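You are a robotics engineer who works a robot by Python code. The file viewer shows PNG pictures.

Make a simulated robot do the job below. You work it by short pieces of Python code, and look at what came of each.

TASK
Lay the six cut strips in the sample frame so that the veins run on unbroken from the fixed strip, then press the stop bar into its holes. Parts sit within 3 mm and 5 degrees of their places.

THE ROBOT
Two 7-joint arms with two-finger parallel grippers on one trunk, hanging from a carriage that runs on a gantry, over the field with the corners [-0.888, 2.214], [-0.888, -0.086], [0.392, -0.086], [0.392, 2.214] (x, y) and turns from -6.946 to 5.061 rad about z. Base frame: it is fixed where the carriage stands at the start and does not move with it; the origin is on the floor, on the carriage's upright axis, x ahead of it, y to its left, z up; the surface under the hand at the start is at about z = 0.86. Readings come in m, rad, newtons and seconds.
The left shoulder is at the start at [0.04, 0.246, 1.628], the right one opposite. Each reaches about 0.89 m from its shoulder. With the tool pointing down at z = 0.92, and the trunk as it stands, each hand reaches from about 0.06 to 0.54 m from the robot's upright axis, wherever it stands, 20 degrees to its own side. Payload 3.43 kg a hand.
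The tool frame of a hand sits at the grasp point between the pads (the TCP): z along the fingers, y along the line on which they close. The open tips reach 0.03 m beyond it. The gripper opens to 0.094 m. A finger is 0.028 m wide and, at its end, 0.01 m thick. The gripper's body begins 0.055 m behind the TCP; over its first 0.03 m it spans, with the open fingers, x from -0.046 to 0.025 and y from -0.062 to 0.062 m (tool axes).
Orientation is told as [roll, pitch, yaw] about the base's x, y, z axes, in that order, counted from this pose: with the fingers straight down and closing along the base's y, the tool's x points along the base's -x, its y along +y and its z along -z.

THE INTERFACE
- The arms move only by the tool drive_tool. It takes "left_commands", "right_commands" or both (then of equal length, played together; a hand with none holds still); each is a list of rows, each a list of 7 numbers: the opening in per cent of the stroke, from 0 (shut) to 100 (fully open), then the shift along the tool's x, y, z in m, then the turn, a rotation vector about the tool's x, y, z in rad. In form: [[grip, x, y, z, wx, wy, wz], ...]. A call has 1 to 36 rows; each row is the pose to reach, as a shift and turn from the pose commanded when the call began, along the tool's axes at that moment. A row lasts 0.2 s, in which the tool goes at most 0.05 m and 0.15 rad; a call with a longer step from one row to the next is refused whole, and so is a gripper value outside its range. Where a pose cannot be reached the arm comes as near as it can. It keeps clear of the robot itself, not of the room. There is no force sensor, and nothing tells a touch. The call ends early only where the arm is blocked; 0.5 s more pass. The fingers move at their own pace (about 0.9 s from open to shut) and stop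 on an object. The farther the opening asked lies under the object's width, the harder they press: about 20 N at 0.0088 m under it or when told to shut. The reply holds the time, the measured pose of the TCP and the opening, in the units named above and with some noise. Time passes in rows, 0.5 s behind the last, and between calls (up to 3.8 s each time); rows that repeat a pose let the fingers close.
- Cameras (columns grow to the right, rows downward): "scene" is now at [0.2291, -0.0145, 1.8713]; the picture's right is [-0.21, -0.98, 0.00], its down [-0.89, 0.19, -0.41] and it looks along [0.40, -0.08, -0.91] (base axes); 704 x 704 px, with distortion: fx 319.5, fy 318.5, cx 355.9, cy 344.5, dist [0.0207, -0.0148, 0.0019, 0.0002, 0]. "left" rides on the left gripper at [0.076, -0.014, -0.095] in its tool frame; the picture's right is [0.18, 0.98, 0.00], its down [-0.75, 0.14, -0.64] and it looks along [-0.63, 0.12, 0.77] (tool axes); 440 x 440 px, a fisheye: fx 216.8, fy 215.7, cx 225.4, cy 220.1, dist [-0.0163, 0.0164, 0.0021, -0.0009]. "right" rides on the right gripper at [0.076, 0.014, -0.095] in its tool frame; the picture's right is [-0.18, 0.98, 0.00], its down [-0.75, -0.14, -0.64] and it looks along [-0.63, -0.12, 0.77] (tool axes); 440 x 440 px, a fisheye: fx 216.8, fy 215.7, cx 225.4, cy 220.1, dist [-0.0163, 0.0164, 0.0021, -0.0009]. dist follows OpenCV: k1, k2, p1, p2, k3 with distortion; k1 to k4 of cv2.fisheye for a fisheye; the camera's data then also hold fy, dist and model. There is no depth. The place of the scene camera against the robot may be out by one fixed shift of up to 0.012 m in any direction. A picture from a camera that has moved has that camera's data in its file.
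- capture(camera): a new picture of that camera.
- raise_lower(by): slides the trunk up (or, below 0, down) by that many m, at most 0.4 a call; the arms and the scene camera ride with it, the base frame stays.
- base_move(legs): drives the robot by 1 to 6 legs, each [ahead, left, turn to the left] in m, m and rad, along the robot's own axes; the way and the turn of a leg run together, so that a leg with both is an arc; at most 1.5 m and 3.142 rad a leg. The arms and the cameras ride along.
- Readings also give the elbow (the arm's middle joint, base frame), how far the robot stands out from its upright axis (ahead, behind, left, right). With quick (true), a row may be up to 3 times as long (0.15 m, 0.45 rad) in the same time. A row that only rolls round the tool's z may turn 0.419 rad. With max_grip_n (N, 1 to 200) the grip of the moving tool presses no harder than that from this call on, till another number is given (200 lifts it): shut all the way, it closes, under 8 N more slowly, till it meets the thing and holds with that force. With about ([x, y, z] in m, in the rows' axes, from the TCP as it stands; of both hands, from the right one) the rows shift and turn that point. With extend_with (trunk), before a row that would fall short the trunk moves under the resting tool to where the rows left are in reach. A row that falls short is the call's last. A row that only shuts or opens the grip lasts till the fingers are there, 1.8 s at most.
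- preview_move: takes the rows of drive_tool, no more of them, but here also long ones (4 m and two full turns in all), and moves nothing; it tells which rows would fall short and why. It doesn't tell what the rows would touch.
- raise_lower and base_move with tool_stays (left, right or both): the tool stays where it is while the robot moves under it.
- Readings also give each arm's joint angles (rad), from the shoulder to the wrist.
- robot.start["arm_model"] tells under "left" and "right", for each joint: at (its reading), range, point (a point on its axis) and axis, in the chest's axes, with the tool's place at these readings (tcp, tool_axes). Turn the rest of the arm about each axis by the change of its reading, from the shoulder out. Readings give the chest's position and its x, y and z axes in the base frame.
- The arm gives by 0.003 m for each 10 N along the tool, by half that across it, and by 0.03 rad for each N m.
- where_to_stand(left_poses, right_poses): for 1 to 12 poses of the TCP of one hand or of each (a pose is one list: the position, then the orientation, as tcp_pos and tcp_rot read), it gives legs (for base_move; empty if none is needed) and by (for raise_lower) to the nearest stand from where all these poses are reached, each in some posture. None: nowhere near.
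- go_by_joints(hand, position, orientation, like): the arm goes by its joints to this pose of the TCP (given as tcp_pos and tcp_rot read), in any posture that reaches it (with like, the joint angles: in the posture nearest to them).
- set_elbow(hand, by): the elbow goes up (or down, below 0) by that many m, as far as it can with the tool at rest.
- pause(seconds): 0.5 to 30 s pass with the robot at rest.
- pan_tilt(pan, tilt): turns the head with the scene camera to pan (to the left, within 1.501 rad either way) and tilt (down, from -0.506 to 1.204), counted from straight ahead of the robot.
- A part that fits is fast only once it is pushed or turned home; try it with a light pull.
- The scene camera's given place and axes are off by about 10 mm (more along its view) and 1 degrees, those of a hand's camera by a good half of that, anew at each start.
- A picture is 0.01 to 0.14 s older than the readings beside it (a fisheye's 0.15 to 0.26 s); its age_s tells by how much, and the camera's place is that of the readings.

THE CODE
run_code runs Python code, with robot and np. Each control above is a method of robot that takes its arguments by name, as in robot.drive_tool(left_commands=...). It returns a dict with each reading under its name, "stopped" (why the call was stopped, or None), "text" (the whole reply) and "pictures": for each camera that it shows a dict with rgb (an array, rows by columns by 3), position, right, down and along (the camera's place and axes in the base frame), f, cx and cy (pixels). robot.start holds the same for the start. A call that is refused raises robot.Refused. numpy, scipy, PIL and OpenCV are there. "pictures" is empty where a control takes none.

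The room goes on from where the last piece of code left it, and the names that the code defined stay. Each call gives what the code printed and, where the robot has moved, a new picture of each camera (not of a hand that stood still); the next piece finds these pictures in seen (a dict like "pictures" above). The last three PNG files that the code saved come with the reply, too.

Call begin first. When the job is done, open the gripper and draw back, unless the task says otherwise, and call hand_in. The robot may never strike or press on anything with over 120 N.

Request:
begin()

```text
The code runs in /workdir/runs/start0.
time: 0.0
left_tcp_pos: [0.4624, 0.1702, 1.1549]
left_tcp_rot: [0.001, 0.001, 0.001]
left_width: 0.0939
left_joint angles: [0.112, -0.023, -0.169, 1.682, -0.016, -1.796, 0.187]
left_elbow: [0.1088, 0.2317, 1.2927]
right_tcp_pos: [0.6093, -0.2037, 1.2029]
right_tcp_rot: [0.0, 0.001, 0.002]
right_width: 0.0941
right_joint angles: [0.567, -0.038, -0.077, 1.18, 0.051, -1.749, 0.035]
right_elbow: [0.249, -0.2296, 1.3555]
trunk travel left (down, up): [-0.781, 0.0]
robot x, y, heading: [0.0037, -0.0007, 0.003]
stands out: [0.654, 0.094, 0.305, 0.306]
chest position: [-0.0005, -0.0001, 1.6284]
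chest axes: [[1.0, 0.0, 0.0], [0.0, 1.0, 0.0], [0.0, 0.0, 1.0]]
head pan, tilt: [-0.208, 1.15]
at 0 s; pictures: scene, right, left
```

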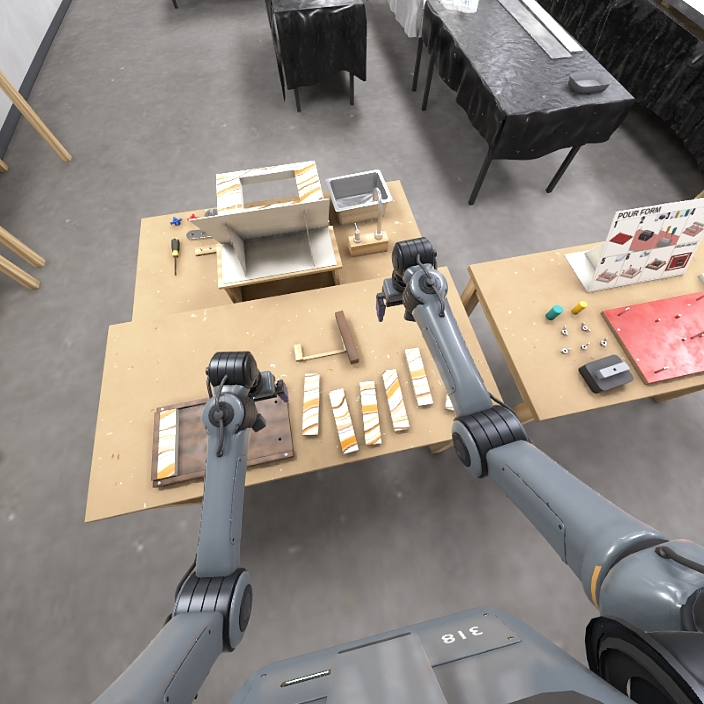

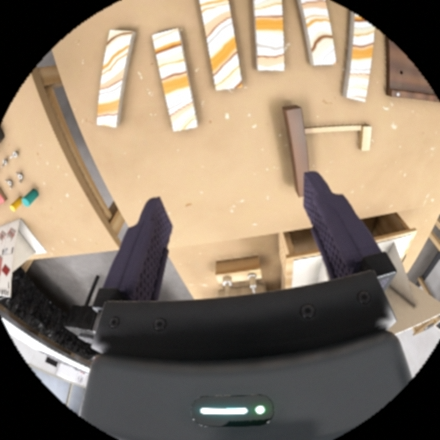

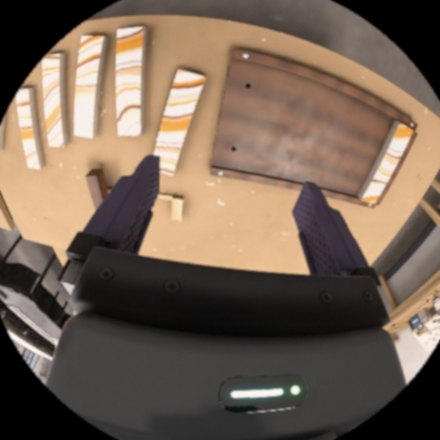

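```python
import cv2, json
from PIL import Image
print(robot.start.keys())
for k,v in robot.start['pictures'].items():
    print(k,{a:(b if a!='rgb' else b.shape) for a,b in v.items()})
print(robot.start['arm_model'])
print(robot.start['text'])
im=robot.start['pictures']['scene']['rgb']
Image.fromarray(im[280:530,120:480]).resize((1440,1000),Image.LANCZOS).save('a.png')
import os; print(os.listdir('.'))
```

```text
dict_keys(['stopped', 'text', 'time', 'left_tcp_pos', 'left_tcp_rot', 'left_width', 'left_joint angles', 'left_elbow', 'right_tcp_pos', 'right_tcp_rot', 'right_width', 'right_joint angles', 'right_elbow', 'trunk travel left (down, up)', 'robot x, y, heading', 'stands out', 'chest position', 'chest axes', 'head pan, tilt', 'pictures', 'arm_model'])
scene {'position': array([ 0.2291, -0.0145,  1.8713]), 'right': array([-0.2057, -0.9786,  0.    ]), 'down': array([-0.8933,  0.1877, -0.4085]), 'along': array([ 0.3997, -0.084 , -0.9128]), 'f': 319.5, 'cx': 355.9, 'cy': 344.5, 'fy': 318.5, 'dist': array([ 0.0207, -0.0148,  0.0019,  0.0002,  0.    ]), 'model': 'radial', 'age_s': 0.022, 'rgb': (704, 704, 3)}
right {'position': array([ 0.5324, -0.1897,  1.2958]), 'right': array([ 1.837e-01,  9.830e-01, -7.000e-04]), 'down': array([ 0.7526, -0.1402,  0.6434]), 'along': array([ 0.6323, -0.1187, -0.7655]), 'f': 216.8, 'cx': 225.4, 'cy': 220.1, 'fy': 215.7, 'dist': array([-0.0163,  0.0164,  0.0021, -0.0009]), 'model': 'fisheye', 'age_s': 0.21, 'rgb': (440, 440, 3)}
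left {'position': array([0.3861, 0.1556, 1.2508]), 'right': array([-1.855e-01,  9.827e-01,  3.000e-04]), 'down': array([0.7532, 0.142 , 0.6423]), 'along': array([ 0.6311,  0.1193, -0.7665]), 'f': 216.8, 'cx': 225.4, 'cy': 220.1, 'fy': 215.7, 'dist': array([-0.0163,  0.0164,  0.0021, -0.0009]), 'model': 'fisheye', 'age_s': 0.227, 'rgb': (440, 440, 3)}
{'left': {'at': [0.11135, -0.02286, -0.17, 1.68302, -0.01606, -1.79682, 0.18727], 'range': [[-1.15192, 2.96706], [-0.40143, 2.56563], [-2.56563, 2.56563], [0.03491, 2.51327], [-1.46608, 1.46608], [-2.00713, 2.00713], [-3.00197, 3.00197]], 'point': [[0.04, 0.1732, 0.0], [0.04, 0.2462, 0.0], [0.0513, 0.2439, -0.101], [0.1083, 0.2331, -0.333], [0.387, 0.185, -0.3001], [0.4618, 0.1708, -0.2826], [0.4618, 0.1708, -0.3376]], 'axis': [[0.0, -1.0, 0.0], [0.9938, 0.0, 0.1112], [-0.1112, 0.0229, 0.9935], [-0.1706, -0.9853, 0.0036], [-0.2201, 0.0417, 0.9746], [-0.186, -0.9825, 0.0], [0.0, 0.0, 1.0]], 'slides': [False, False, False, False, False, False, False], 'tcp': [0.4618, 0.1708, -0.4726], 'tool_axes': [[-1.0, -0.0001, 0.0], [-0.0001, 1.0, 0.0], [0.0, 0.0, -1.0]]}, 'right': {'at': [0.56723, -0.0377, -0.07592, 1.17984, 0.05114, -1.7483, 0.03403], 'range': [[-1.15192, 2.96706], [-0.40143, 2.56563], [-2.56563, 2.56563], [0.03491, 2.51327], [-1.46608, 1.46608], [-2.00713, 2.00713], [-3.00197, 3.00197]], 'point': [[0.04, -0.1732, 0.0], [0.04, -0.2462, 0.0], [0.0946, -0.2423, -0.0856], [0.2481, -0.231, -0.2687], [0.5312, -0.2069, -0.2496], [0.6081, -0.2043, -0.2357], [0.6081, -0.2043, -0.2907]], 'axis': [[0.0, -1.0, 0.0], [-0.8434, 0.0, -0.5373], [0.5369, 0.0378, -0.8428], [0.0843, -0.9964, 0.009], [0.1765, 0.006, -0.9843], [0.034, -0.9994, 0.0], [0.0001, 0.0, -1.0]], 'slides': [False, False, False, False, False, False, False], 'tcp': [0.6081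, -0.2043, -0.4257], 'tool_axes': [[-1.0, 0.0001, -0.0001], [0.0001, 1.0, 0.0], [0.0001, 0.0, -1.0]]}}
time: 0.0
left_tcp_pos: [0.4624, 0.1702, 1.1549]
left_tcp_rot: [0.001, 0.001, 0.001]
left_width: 0.0939
left_joint angles: [0.112, -0.023, -0.169, 1.682, -0.016, -1.796, 0.187]
left_elbow: [0.1088, 0.2317, 1.2927]
right_tcp_pos: [0.6093, -0.2037, 1.2029]
right_tcp_rot: [0.0, 0.001, 0.002]
right_width: 0.0941
right_joint angles: [0.567, -0.038, -0.077, 1.18, 0.051, -1.749, 0.035]
right_elbow: [0.249, -0.2296, 1.3555]
trunk travel left (down, up): [-0.781, 0.0]
robot x, y, heading: [0.0037, -0.0007, 0.003]
stands out: [0.654, 0.094, 0.305, 0.306]
chest position: [-0.0005, -0.0001, 1.6284]
chest axes: [[1.0, 0.0, 0.0], [0.0, 1.0, 0.0], [0.0, 0.0, 1.0]]
head pan, tilt: [-0.208, 1.15]
['now.json', '.link', '.new', 'a.png', '.mark', '.shown', 'printed.txt', 'pics']
at 0 s; pictures: a.png
```

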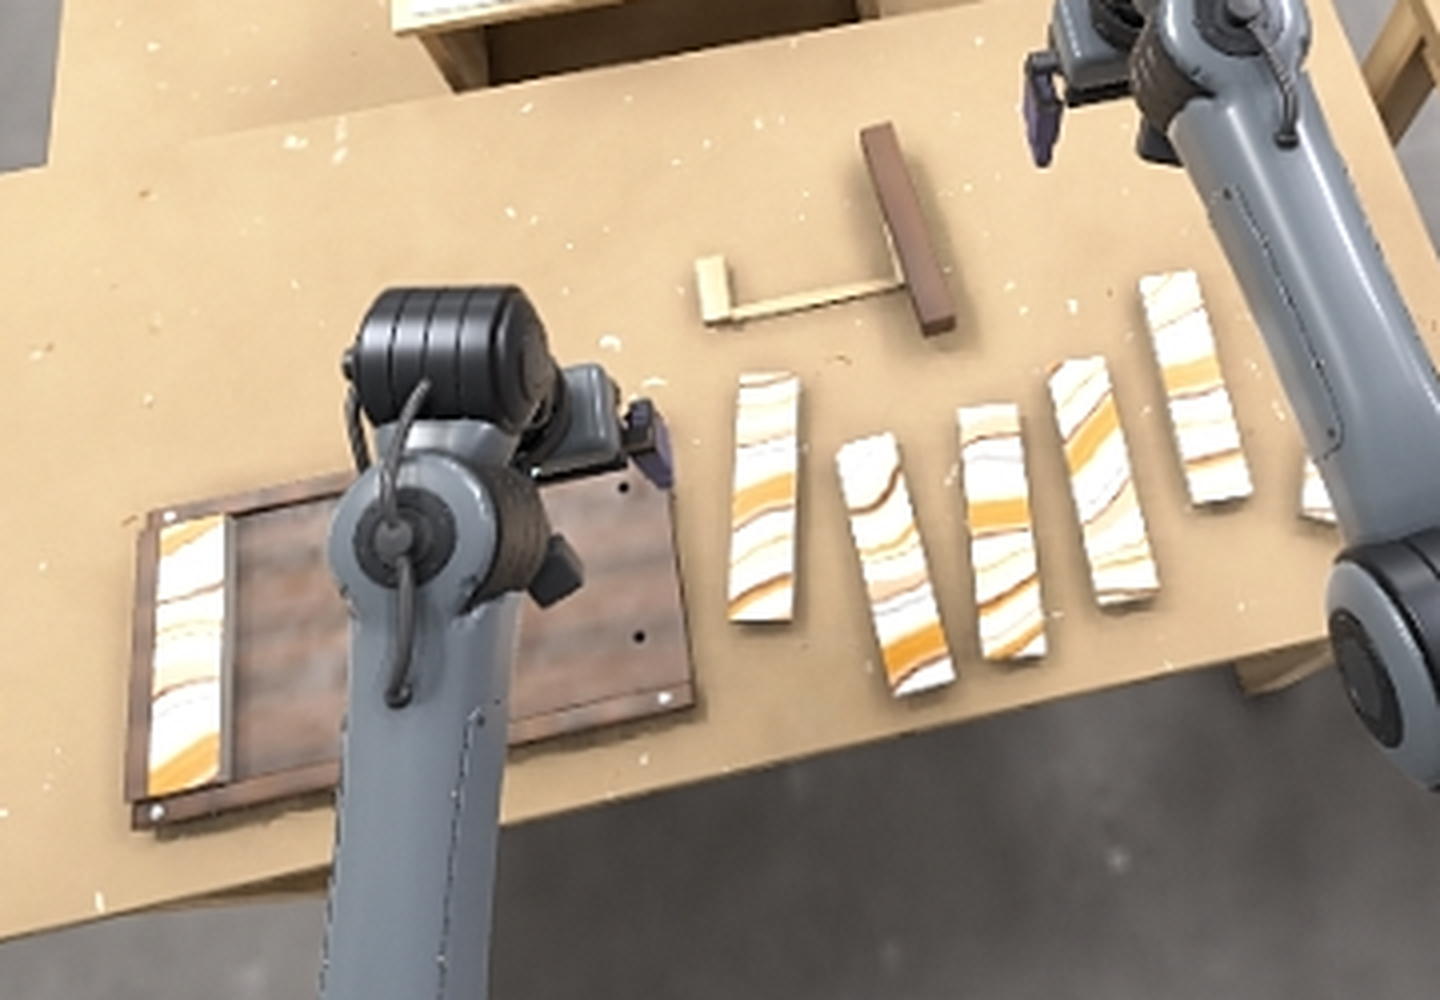

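```python
from scipy.spatial.transform import Rotation as Rot
R0=np.diag([-1.,1,-1])
S=dict(robot.start)
def upd(r):
    global S
    for k,v in r.items():
        if k not in('pictures',): S[k]=v
    if r.get('stopped'): print('STOPPED',r['stopped'])
    return r
def rpy2R(r): return Rot.from_euler('xyz',r).as_matrix()@R0
def R2rpy(R): return Rot.from_matrix(R@R0.T).as_euler('xyz')
def proj(c,P):
    P=np.asarray(P,float); sh=P.shape[:-1]; P=P.reshape(-1,3)-c['position']
    x=P@c['right'];y=P@c['down'];z=P@c['along'];d=c['dist']
    if c['model']=='fisheye':
        r=np.hypot(x,y)+1e-12;th=np.arctan2(r,z)
        td=th*(1+d[0]*th**2+d[1]*th**4+d[2]*th**6+d[3]*th**8)
        u=td*x/r;v=td*y/r
    else:
        a=x/z;b=y/z;r2=a*a+b*b;k=1+d[0]*r2+d[1]*r2**2+d[4]*r2**3
        u=a*k+2*d[2]*a*b+d[3]*(r2+2*a*a);v=b*k+d[2]*(r2+2*b*b)+2*d[3]*a*b
    return np.stack([c['f']*u+c['cx'],c['fy']*v+c['cy']],-1).reshape(*sh,2)
def ray(c,uv):
    uv=np.asarray(uv,float).reshape(-1,1,2)
    K=np.array([[c['f'],0,c['cx']],[0,c['fy'],c['cy']],[0,0,1]])
    if c['model']=='fisheye': n=cv2.fisheye.undistortPoints(uv,K,np.array(c['dist'],float))
    else: n=cv2.undistortPoints(uv,K,np.array(c['dist'],float))
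    n=n.reshape(-1,2)
    d=n[:,:1]*c['right']+n[:,1:]*c['down']+c['along']
    return d/np.linalg.norm(d,axis=1,keepdims=True)
def onz(c,uv,z):
    d=ray(c,uv);t=(z-c['position'][2])/d[:,2]
    return c['position']+d*t[:,None]
def ortho(c,x0,x1,y0,y1,z,res=0.0005,grid=0.05):
    # up = +x, left=+y
    xs=np.arange(x1,x0,-res);ys=np.arange(y1,y0,-res)
    X,Y=np.meshgrid(xs,ys,indexing='ij')
    uv=proj(c,np.stack([X,Y,np.full_like(X,z)],-1)).astype(np.float32)
    o=cv2.remap(c['rgb'],uv[...,0],uv[...,1],cv2.INTER_CUBIC)
    if grid:
        for x in np.arange(np.ceil(x0/grid)*grid,x1,grid):
            r=int(round((x1-x)/res));cv2.line(o,(0,r),(15,r),(0,0,255),1);cv2.putText(o,'%.2f'%x,(16,r+4),0,0.4,(0,0,255),1)
        for y in np.arange(np.ceil(y0/grid)*grid,y1,grid):
            r=int(round((y1-y)/res));cv2.line(o,(r,0),(r,15),(0,0,255),1);cv2.putText(o,'%.2f'%y,(r-14,27),0,0.4,(0,0,255),1)
    return o
def save(im,n='a.png'): Image.fromarray(im).save(n)
P0=robot.start['pictures']
for n,k in zip('abc',['scene','left','right']):
    save(ortho(P0[k],0.28,0.75,-0.45,0.45,0.87,0.0007),n+'.png')
```

```text
at 0 s; pictures: a.png, b.png, c.png
```

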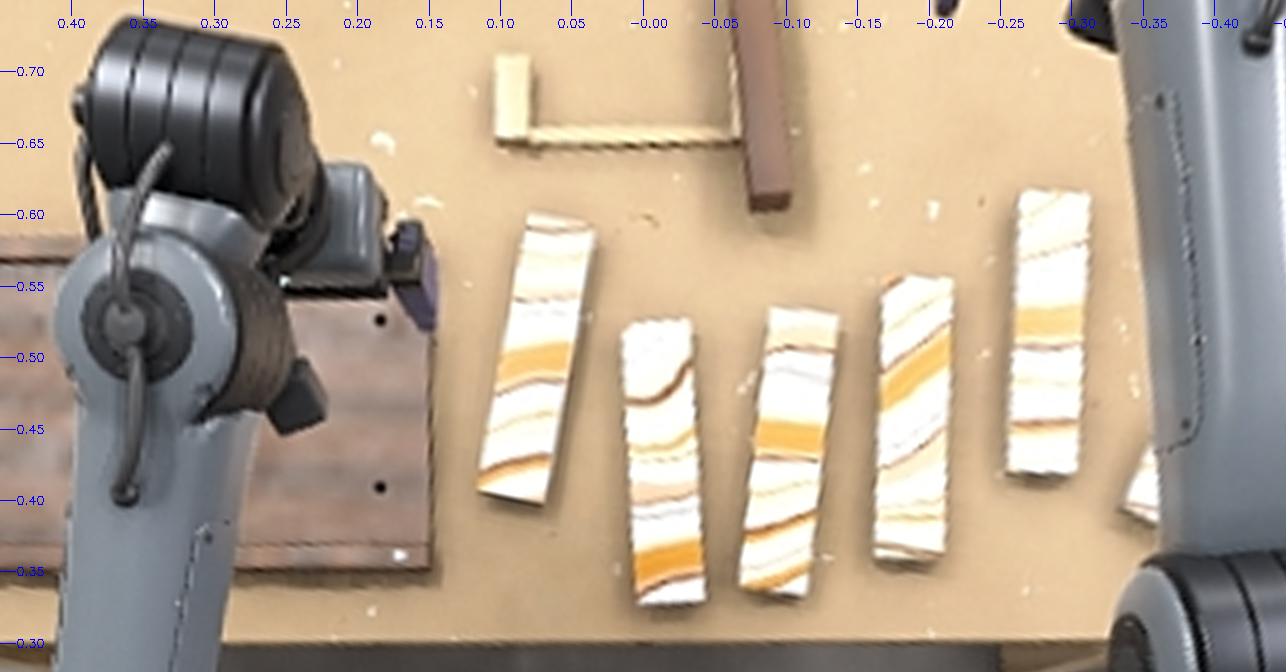

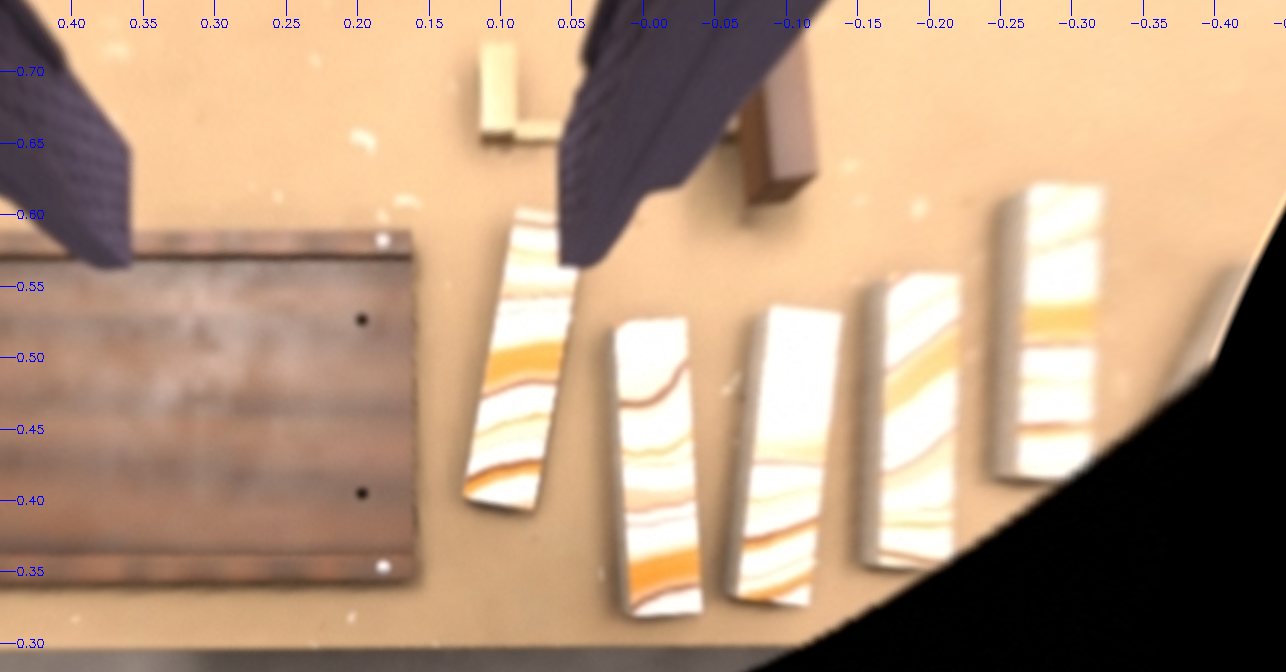

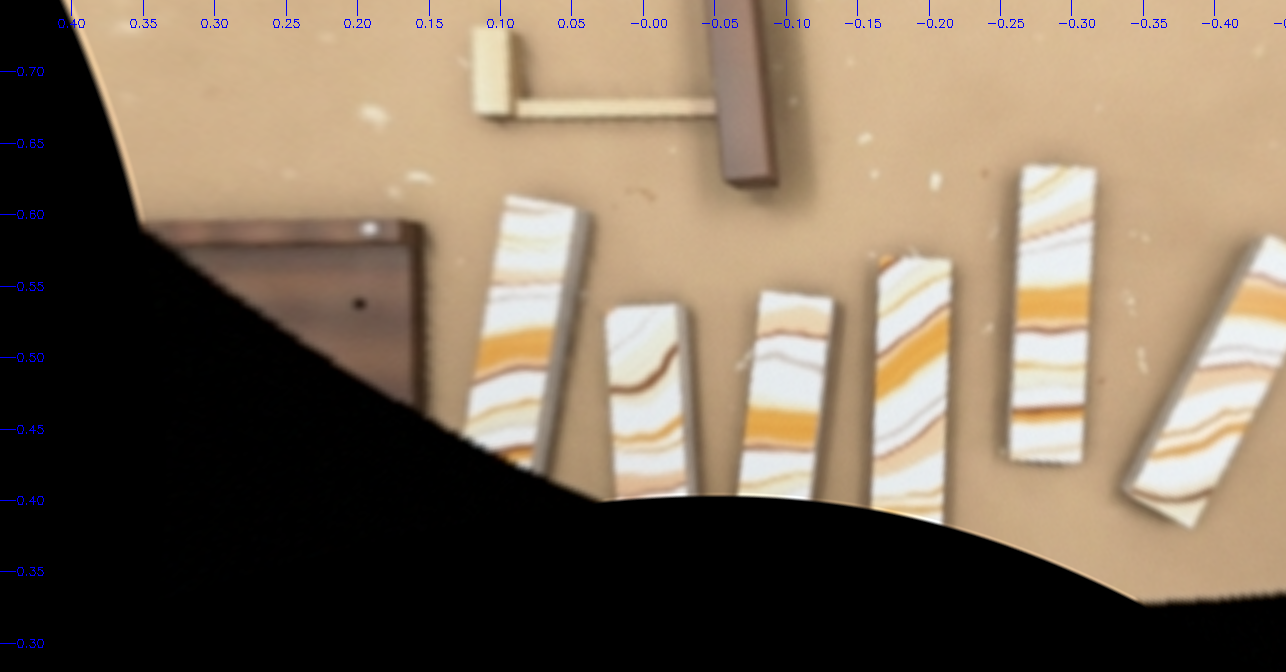

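```python
G={'left':100,'right':100}
def pose(h): return np.array(S[h+'_tcp_pos'],float),rpy2R(S[h+'_tcp_rot'])
def rows_to(h,p,R,g=None,step=0.03,rstep=0.12,frm=None,hold=0):
    p0,Rr=frm if frm is not None else pose(h)
    g=G[h] if g is None else g
    d=Rr.T@(np.array(p)-p0); w=Rot.from_matrix(Rr.T@R).as_rotvec()
    n=int(max(1,np.ceil(np.linalg.norm(d)/step),np.ceil(np.linalg.norm(w)/rstep)))
    rows=[[g,*(d*i/n),*(w*i/n)] for i in range(1,n+1)]
    rows+=[rows[-1]]*hold
    return [[float(x) for x in r] for r in rows]
def show(h='right'):
    print(h,S[h+'_tcp_pos'],S[h+'_tcp_rot'],S[h+'_width'],'t',S['time'])
def move(h,p,rpy=(0,0,0),g=None,step=0.03,rstep=0.12,hold=1,**kw):
    R=rpy2R(rpy) if np.shape(rpy)==(3,) else rpy
    rows=rows_to(h,p,R,g,step,rstep,hold=hold)
    if g is not None: G[h]=g
    r=upd(robot.drive_tool(**{h+'_commands':rows},**kw)); show(h); return r
def cap(c='right'):
    r=robot.capture(camera=c); upd(r); return r['pictures'][c]
r=move('left',[0.30,0.30,1.25])
r=upd(robot.raise_lower(by=-0.12))
print(r['text'])
r=move('right',[0.49,-0.22,1.02])
V={}
robot.pause(seconds=0.5)
V['r1']=cap()
save(ortho(V['r1'],0.28,0.70,-0.55,0.15,0.88,0.0005))
```

```text
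left [0.426, 0.1982, 1.1765] [-0.001, -0.001, 0.001] 0.0939 t 1.6
time: 3.6
left_tcp_pos: [0.4269, 0.1988, 1.056]
left_tcp_rot: [0.001, 0.001, 0.001]
left_width: 0.0939
left_joint angles: [0.04, -0.195, 0.145, 1.827, -0.651, -1.902, 0.483]
left_elbow: [0.0858, 0.1855, 1.1802]
right_tcp_pos: [0.6075, -0.203, 1.0835]
right_tcp_rot: [0.0, 0.001, 0.002]
right_width: 0.0941
right_joint angles: [0.567, -0.038, -0.073, 1.18, 0.037, -1.747, 0.045]
right_elbow: [0.248, -0.2305, 1.239]
trunk travel left (down, up): [-0.661, 0.12]
robot x, y, heading: [0.0037, -0.0007, 0.003]
stands out: [0.654, 0.094, 0.314, 0.306]
chest position: [0.0002, -0.0, 1.5094]
chest axes: [[1.0, 0.0, 0.0], [0.0, 1.0, 0.0001], [0.0, -0.0001, 1.0]]
head pan, tilt: [-0.208, 1.15]
right [0.4888, -0.2217, 1.0181] [0.0, 0.001, 0.002] 0.0941 t 5.3
at 6 s; pictures: scene, right, left, a.png
```

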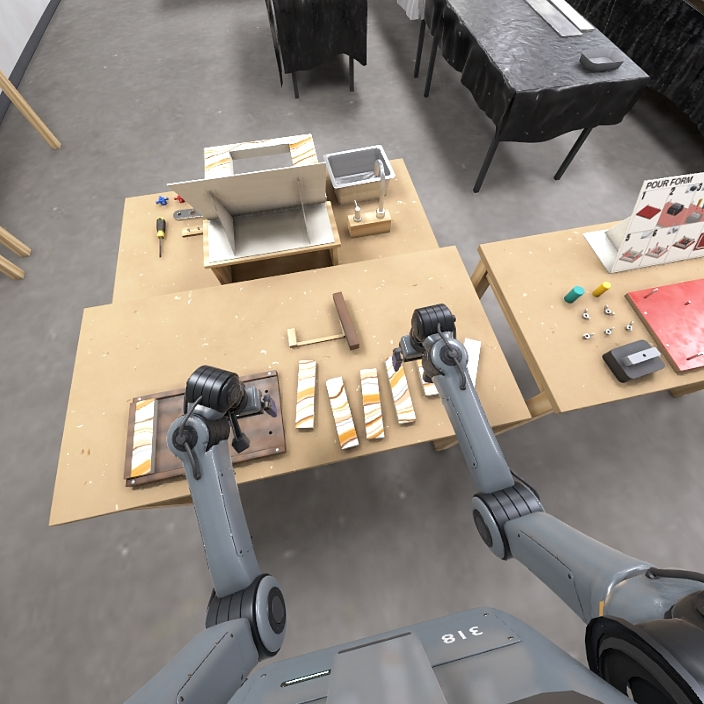

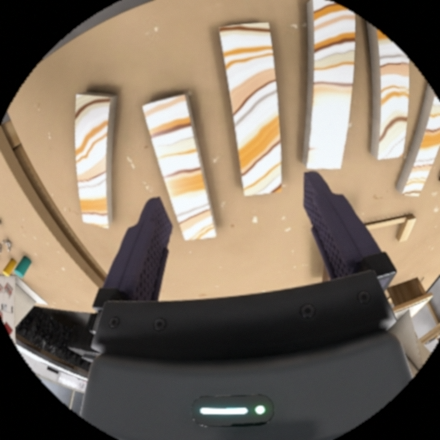

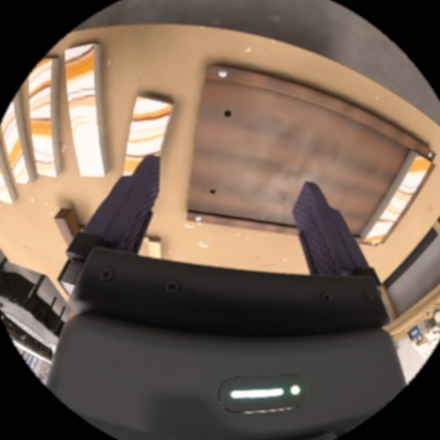

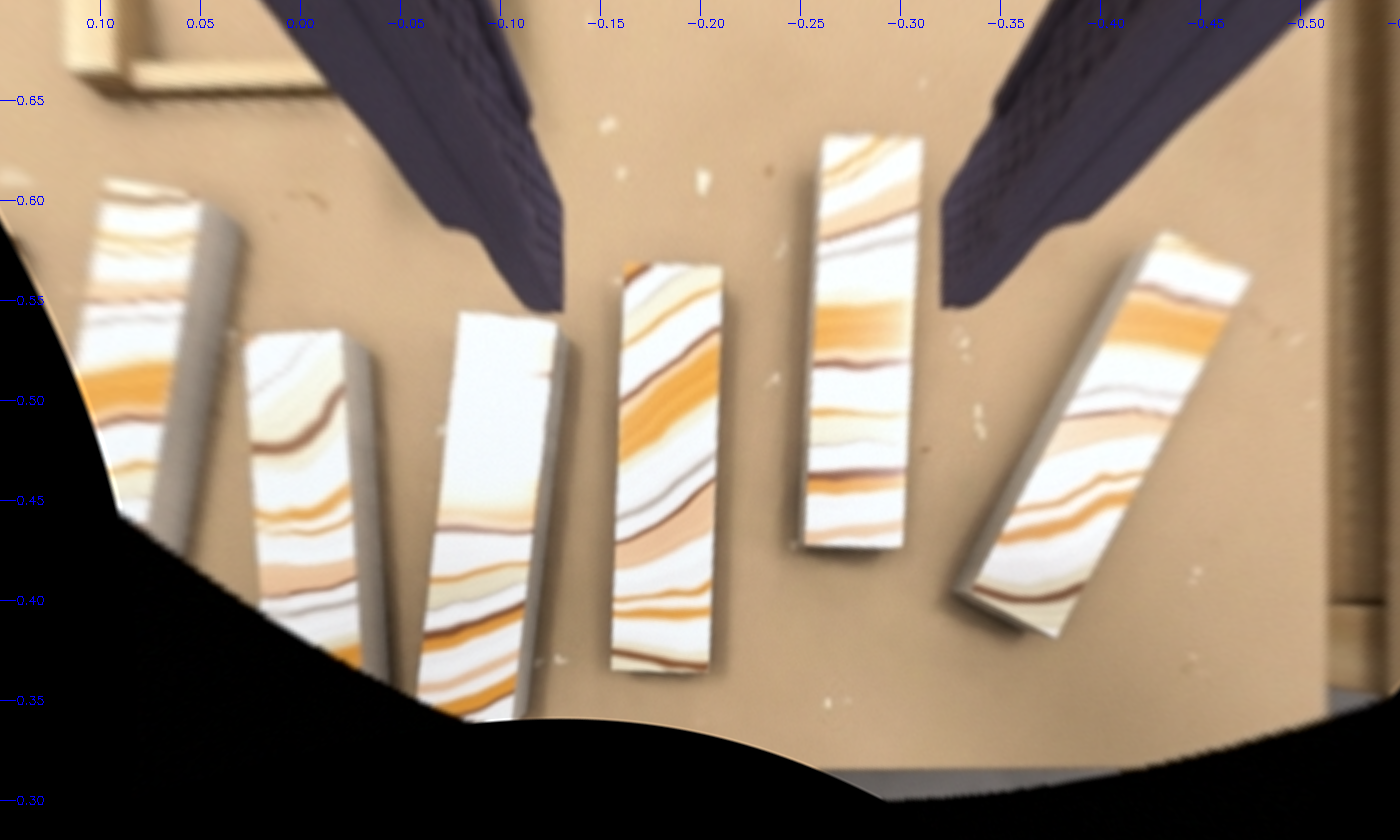

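```python
def prev(h,p,rpy=(0,0,0)):
    rows=rows_to(h,p,rpy2R(rpy))
    r=robot.preview_move(**{h+'_commands':rows}); print(p,rpy,r['text'][:600])
prev('left',[0.50,0.45,1.12])
prev('left',[0.45,0.55,1.10],(0,0,0.4))
prev('right',[0.44,0.0,1.02])
prev('right',[0.47,-0.39,1.02])
```

```text
[0.5, 0.45, 1.12] (0, 0, 0) left hand would fall short: row 1, 2, 3, 4, 5, 6, 7, 8, 9 (row 1: the arm would meet the robot's body; short by 0.03 m and 0.0 rad; another posture of the arm reaches the last pose; with extend_with the robot looks for a place from which the rows are in reach)
[0.45, 0.55, 1.1] (0, 0, 0.4) left hand would fall short: row 1, 2, 3, 4, 5, 6, 7, 8, 9, 10, 11, 12 (row 1: the arm would meet the robot's body; short by 0.03 m and 0.035 rad; another posture of the arm reaches the last pose; with extend_with the robot looks for a place from which the rows are in reach)
[0.44, 0.0, 1.02] (0, 0, 0) every row is in reach
[0.47, -0.39, 1.02] (0, 0, 0) every row is in reach
at 6 s; pictures: scene
```

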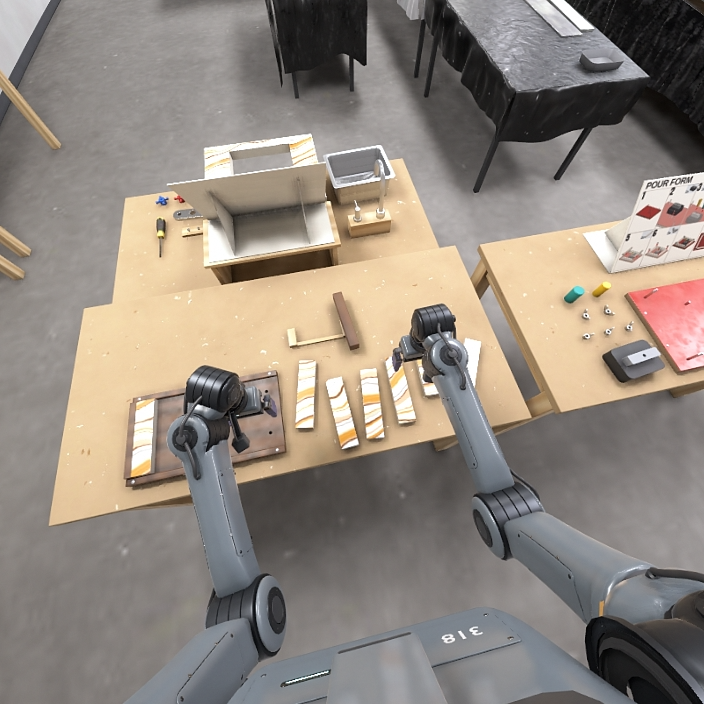

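```python
r=upd(robot.go_by_joints(hand='left',position=[0.50,0.50,1.12],orientation=[0,0,0.4],like=[0.5,0.3,0,1.4,0,-1.8,0]))
print(r['text'])
def move(h,p,rpy=(0,0,0),g=None,step=0.03,rstep=0.12,hold=1,**kw):
    R=rpy2R(rpy) if np.shape(rpy)==(3,) else rpy
    rows=rows_to(h,p,R,g,step,rstep,hold=hold)
    if g is not None: G[h]=g
    r=upd(robot.drive_tool(**{h+'_commands':rows},**kw)); show(h)
    ex=[l for l in r['text'].split('\n') if l.split(':')[0] not in robot.start]
    if ex: print(ex)
    return r
def look(name,p,rpy=(0,0,0)):
    move('right',p,rpy,hold=2); V[name]=cap(); V[name]['tcp']=pose('right'); return V[name]
look('r2',[0.47,-0.38,1.02])
look('r3',[0.44,-0.07,1.02])
look('r4',[0.44,0.03,1.02])
for n,k in zip('abc',['r2','r3','r4']):
    save(ortho(V[k],0.28,0.70,-0.55,0.15,0.88,0.0006),n+'.png')
```

```text
Traceback (most recent call last):
  File "code5", line 2, in <module>
    r=upd(robot.go_by_joints(hand='left',position=[0.50,0.50,1.12],orientation=[0,0,0.4],like=[0.5,0.3,0,1.4,0,-1.8,0]))
          ~~~~~~~~~~~~~~~~~~^^^^^^^^^^^^^^^^^^^^^^^^^^^^^^^^^^^^^^^^^^^^^^^^^^^^^^^^^^^^^^^^^^^^^^^^^^^^^^^^^^^^^^^^^^^
Refused: it found no way there; nothing moved
at 6 s; pictures: scene
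```

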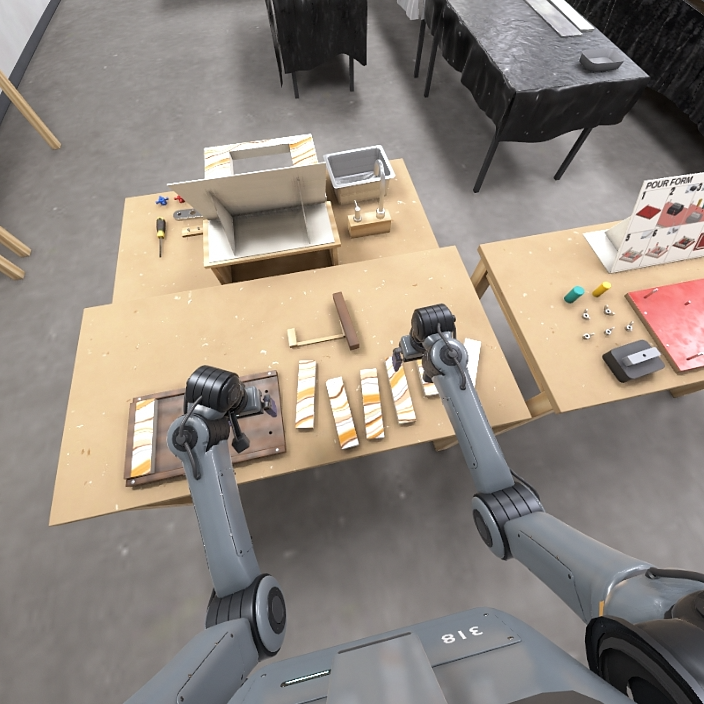

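```python
prev('left',[0.50,0.18,1.06])
r=upd(robot.set_elbow(hand='left',by=0.04)); print(r['text'])
prev('left',[0.50,0.45,1.12])
prev('left',[0.50,0.18,1.06])
```

```text
[0.5, 0.18, 1.06] (0, 0, 0) every row is in reach
time: 6.2
left_tcp_pos: [0.4266, 0.1987, 1.0555]
left_tcp_rot: [0.001, 0.001, 0.001]
left_width: 0.0939
left_joint angles: [0.038, -0.194, 0.145, 1.826, -0.651, -1.901, 0.485]
left_elbow: [0.0858, 0.1855, 1.1802]
left hand out of reach, approached as far as the arm can: row 1
right_tcp_pos: [0.4892, -0.2216, 1.0182]
right_tcp_rot: [0.0, 0.001, 0.002]
right_width: 0.0941
right_joint angles: [0.171, -0.005, -0.066, 1.564, 0.037, -1.735, 0.03]
right_elbow: [0.1272, -0.243, 1.18]
trunk travel left (down, up): [-0.661, 0.12]
robot x, y, heading: [0.0037, -0.0007, 0.003]
stands out: [0.535, 0.094, 0.313, 0.304]
chest position: [0.0002, -0.0001, 1.5094]
chest axes: [[1.0, 0.0, 0.0], [0.0, 1.0, 0.0], [0.0, 0.0, 1.0]]
head pan, tilt: [-0.208, 1.15]
[0.5, 0.45, 1.12] (0, 0, 0) left hand would fall short: row 1, 2, 3, 4, 5, 6, 7, 8, 9 (row 1: the arm would meet the robot's body; short by 0.03 m and 0.0 rad; another posture of the arm reaches the last pose; with extend_with the robot looks for a place from which the rows are in reach)
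[0.5, 0.18, 1.06] (0, 0, 0) every row is in reach
at 6 s; pictures: scene
```

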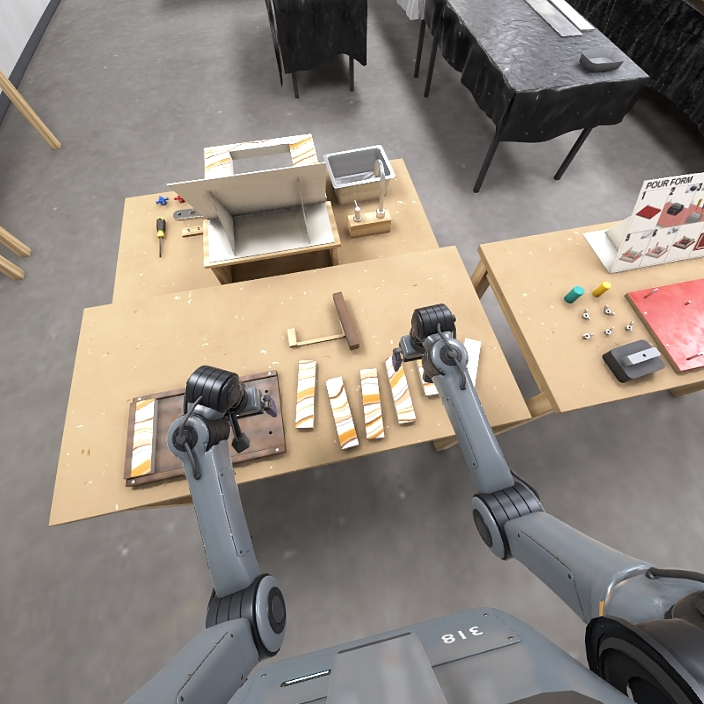

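```python
def move(h,p,rpy=(0,0,0),g=None,step=0.03,rstep=0.12,hold=1,**kw):
    R=rpy2R(rpy) if np.shape(rpy)==(3,) else rpy
    rows=rows_to(h,p,R,g,step,rstep,hold=hold)
    if g is not None: G[h]=g
    r=upd(robot.drive_tool(**{h+'_commands':rows},**kw)); show(h)
    ex=[l for l in r['text'].split('\n') if l.split(':')[0] not in robot.start]
    if ex: print(ex)
    return r
def look(name,p,rpy=(0,0,0)):
    move('right',p,rpy,hold=2); V[name]=cap(); V[name]['tcp']=pose('right'); return V[name]
move('left',[0.56,0.18,1.06])
move('left',[0.55,0.50,1.10],(0,0,0.4))
print(S['left_joint angles'],S['left_elbow'])
look('r2',[0.47,-0.38,1.02])
look('r3',[0.44,-0.07,1.02])
look('r4',[0.44,0.03,1.02])
for n,k in zip('abc',['r2','r3','r4']):
    save(ortho(V[k],0.28,0.70,-0.55,0.15,0.88,0.0006),n+'.png')
```

```text
left [0.5598, 0.1796, 1.0612] [0.001, 0.003, 0.001] 0.0939 t 7.7
["left joints allow a turn about the tool's z of: [0.349, -4.014]"]
left [0.5483, 0.5011, 1.1] [-0.006, 0.001, 0.395] 0.0939 t 10.8
["left joints allow a turn about the tool's z of: [0.0, -4.189]"]
[0.555, 0.225, 0.536, 1.189, -0.463, -1.799, 0.278] [0.2339, 0.342, 1.243]
right [0.4707, -0.3804, 1.0192] [0.002, 0.001, 0.002] 0.0941 t 12.6
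["right joints allow a turn about the tool's z of: [4.363, -3.665]"]
right [0.4433, -0.0693, 1.0214] [-0.004, -0.001, -0.01] 0.0941 t 15.3
["right joints allow a turn about the tool's z of: [3.491, -2.269]"]
right [0.4376, 0.0313, 1.0182] [0.003, -0.001, 0.008] 0.0941 t 16.7
["right joints allow a turn about the tool's z of: [1.047, -0.524]"]
at 17 s; pictures: scene, right, left, a.png, b.png, c.png
```

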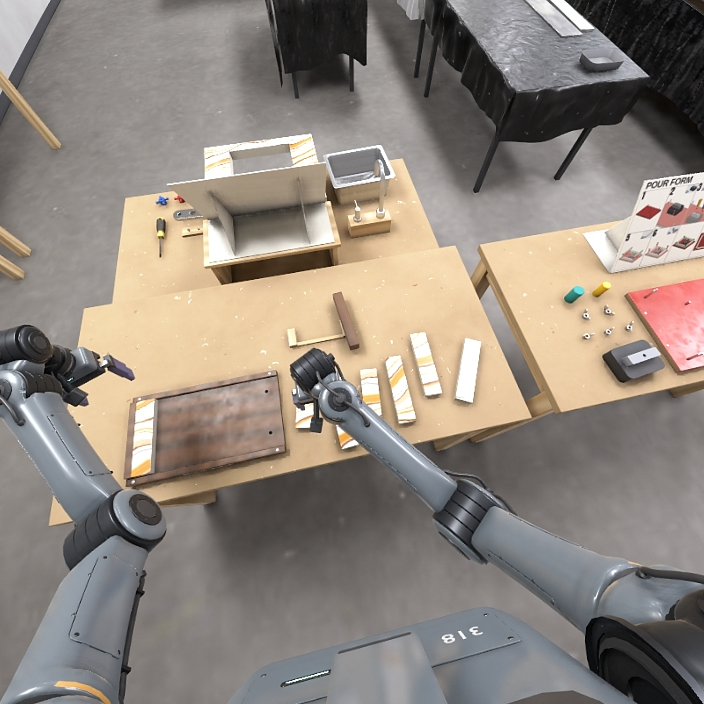

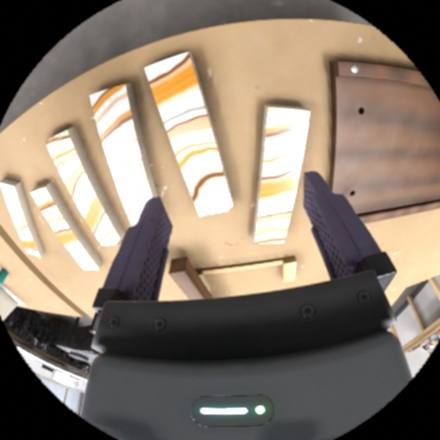

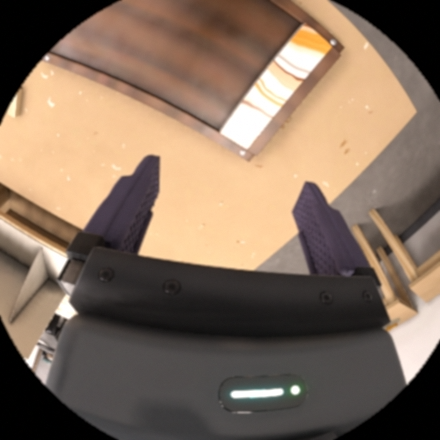

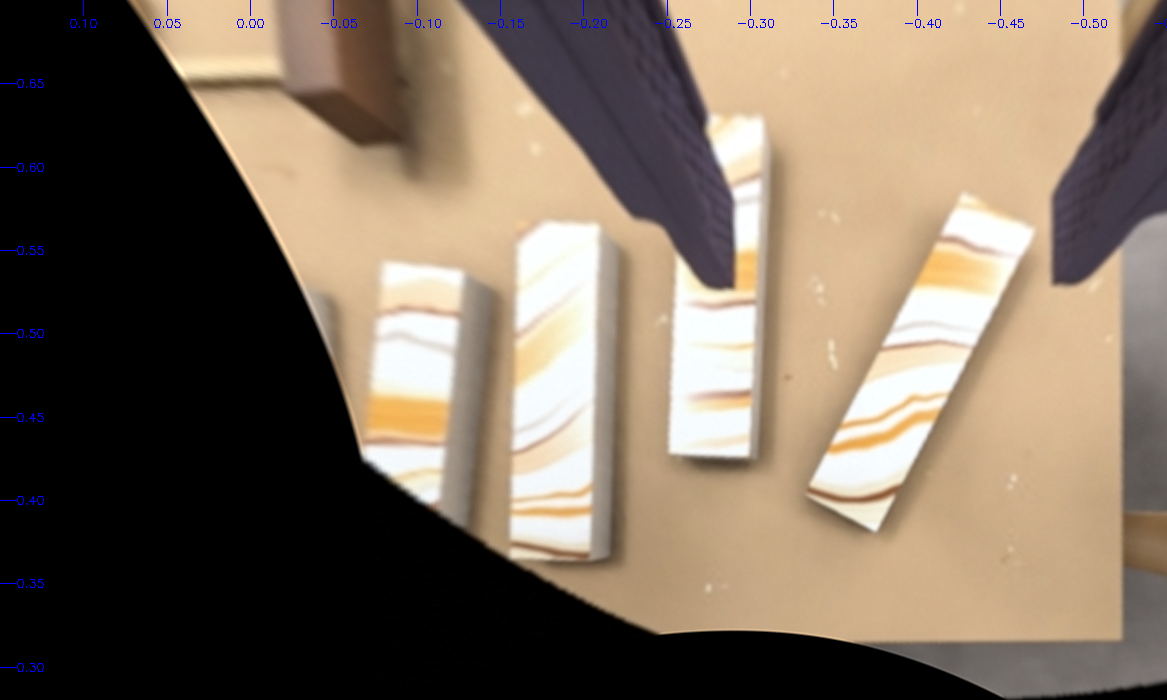

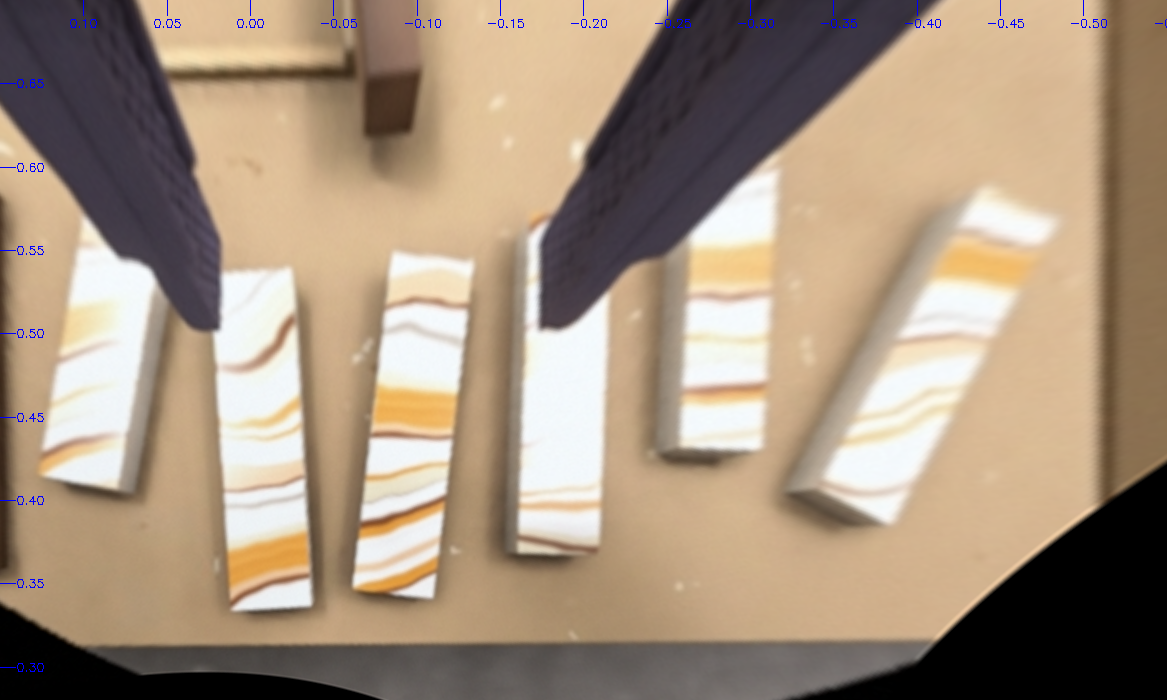

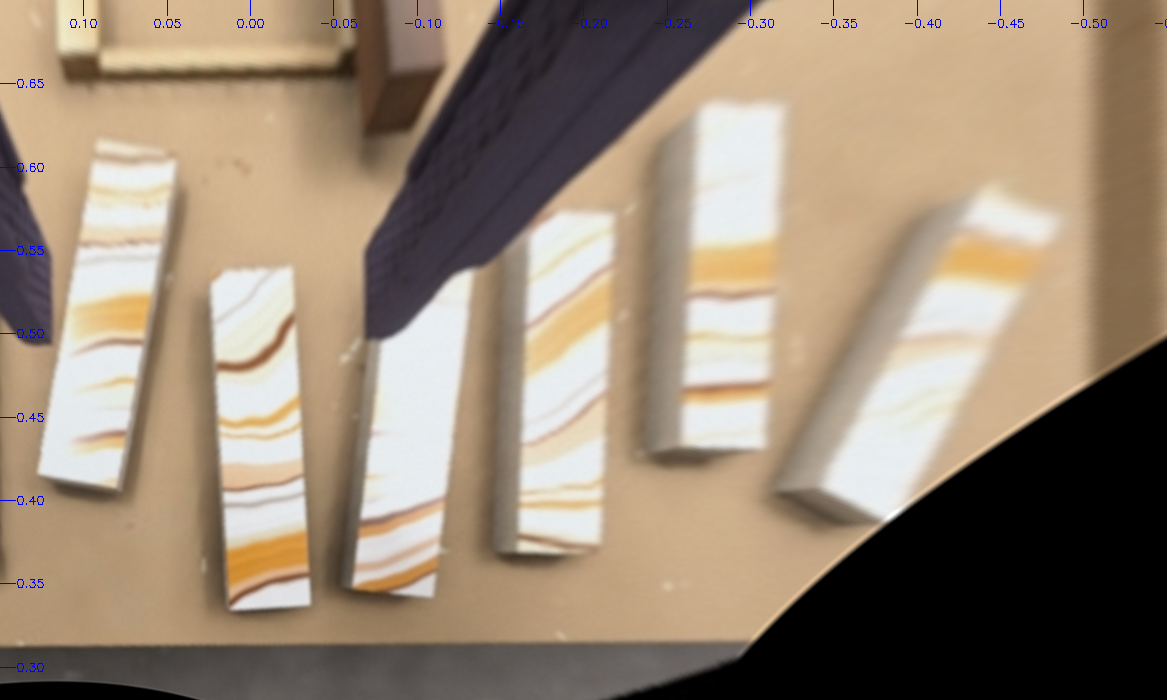

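```python
move('right',[0.47,-0.15,1.02])
r=upd(robot.base_move(legs=[[0,0.30,0]])); print(r['text'])
look('r5',[0.49,0.12,1.02])
look('r6',[0.47,0.22,1.02])
save(ortho(V['r5'],0.28,0.85,-0.2,0.5,0.88,0.0006),'a.png')
save(ortho(V['r6'],0.28,0.85,-0.2,0.5,0.88,0.0006),'b.png')
```

```text
right [0.4693, -0.1516, 1.0208] [0.0, -0.001, -0.004] 0.0941 t 18.5
["right joints allow a turn about the tool's z of: [3.665, -2.793]"]
time: 20.8
left_tcp_pos: [0.545, 0.8066, 1.1002]
left_tcp_rot: [-0.006, 0.0, 0.398]
left_width: 0.0939
left_joint angles: [0.555, 0.225, 0.536, 1.189, -0.463, -1.799, 0.278]
left_elbow: [0.2307, 0.6415, 1.2428]
right_tcp_pos: [0.4715, 0.153, 1.0203]
right_tcp_rot: [-0.003, -0.001, 0.004]
right_width: 0.0941
right_joint angles: [0.143, -0.021, -0.236, 1.604, 0.059, -1.747, 0.182]
right_elbow: [0.1197, 0.0719, 1.1791]
trunk travel left (down, up): [-0.661, 0.12]
robot x, y, heading: [-0.0012, 0.2999, 0.002]
stands out: [0.597, 0.094, 0.564, 0.305]
chest position: [-0.0014, 0.3022, 1.5094]
chest axes: [[1.0, 0.0058, 0.0], [-0.0058, 1.0, 0.0001], [0.0, -0.0001, 1.0]]
head pan, tilt: [-0.208, 1.15]
right [0.4893, 0.122, 1.0187] [-0.003, -0.001, 0.004] 0.0941 t 21.9
["right joints allow a turn about the tool's z of: [3.84, -4.189]"]
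right [0.4692, 0.2195, 1.023] [0.001, -0.004, -0.006] 0.0941 t 23.1
["right joints allow a turn about the tool's z of: [3.665, -2.269]"]
at 23 s; pictures: scene, right, left, a.png, b.png
```

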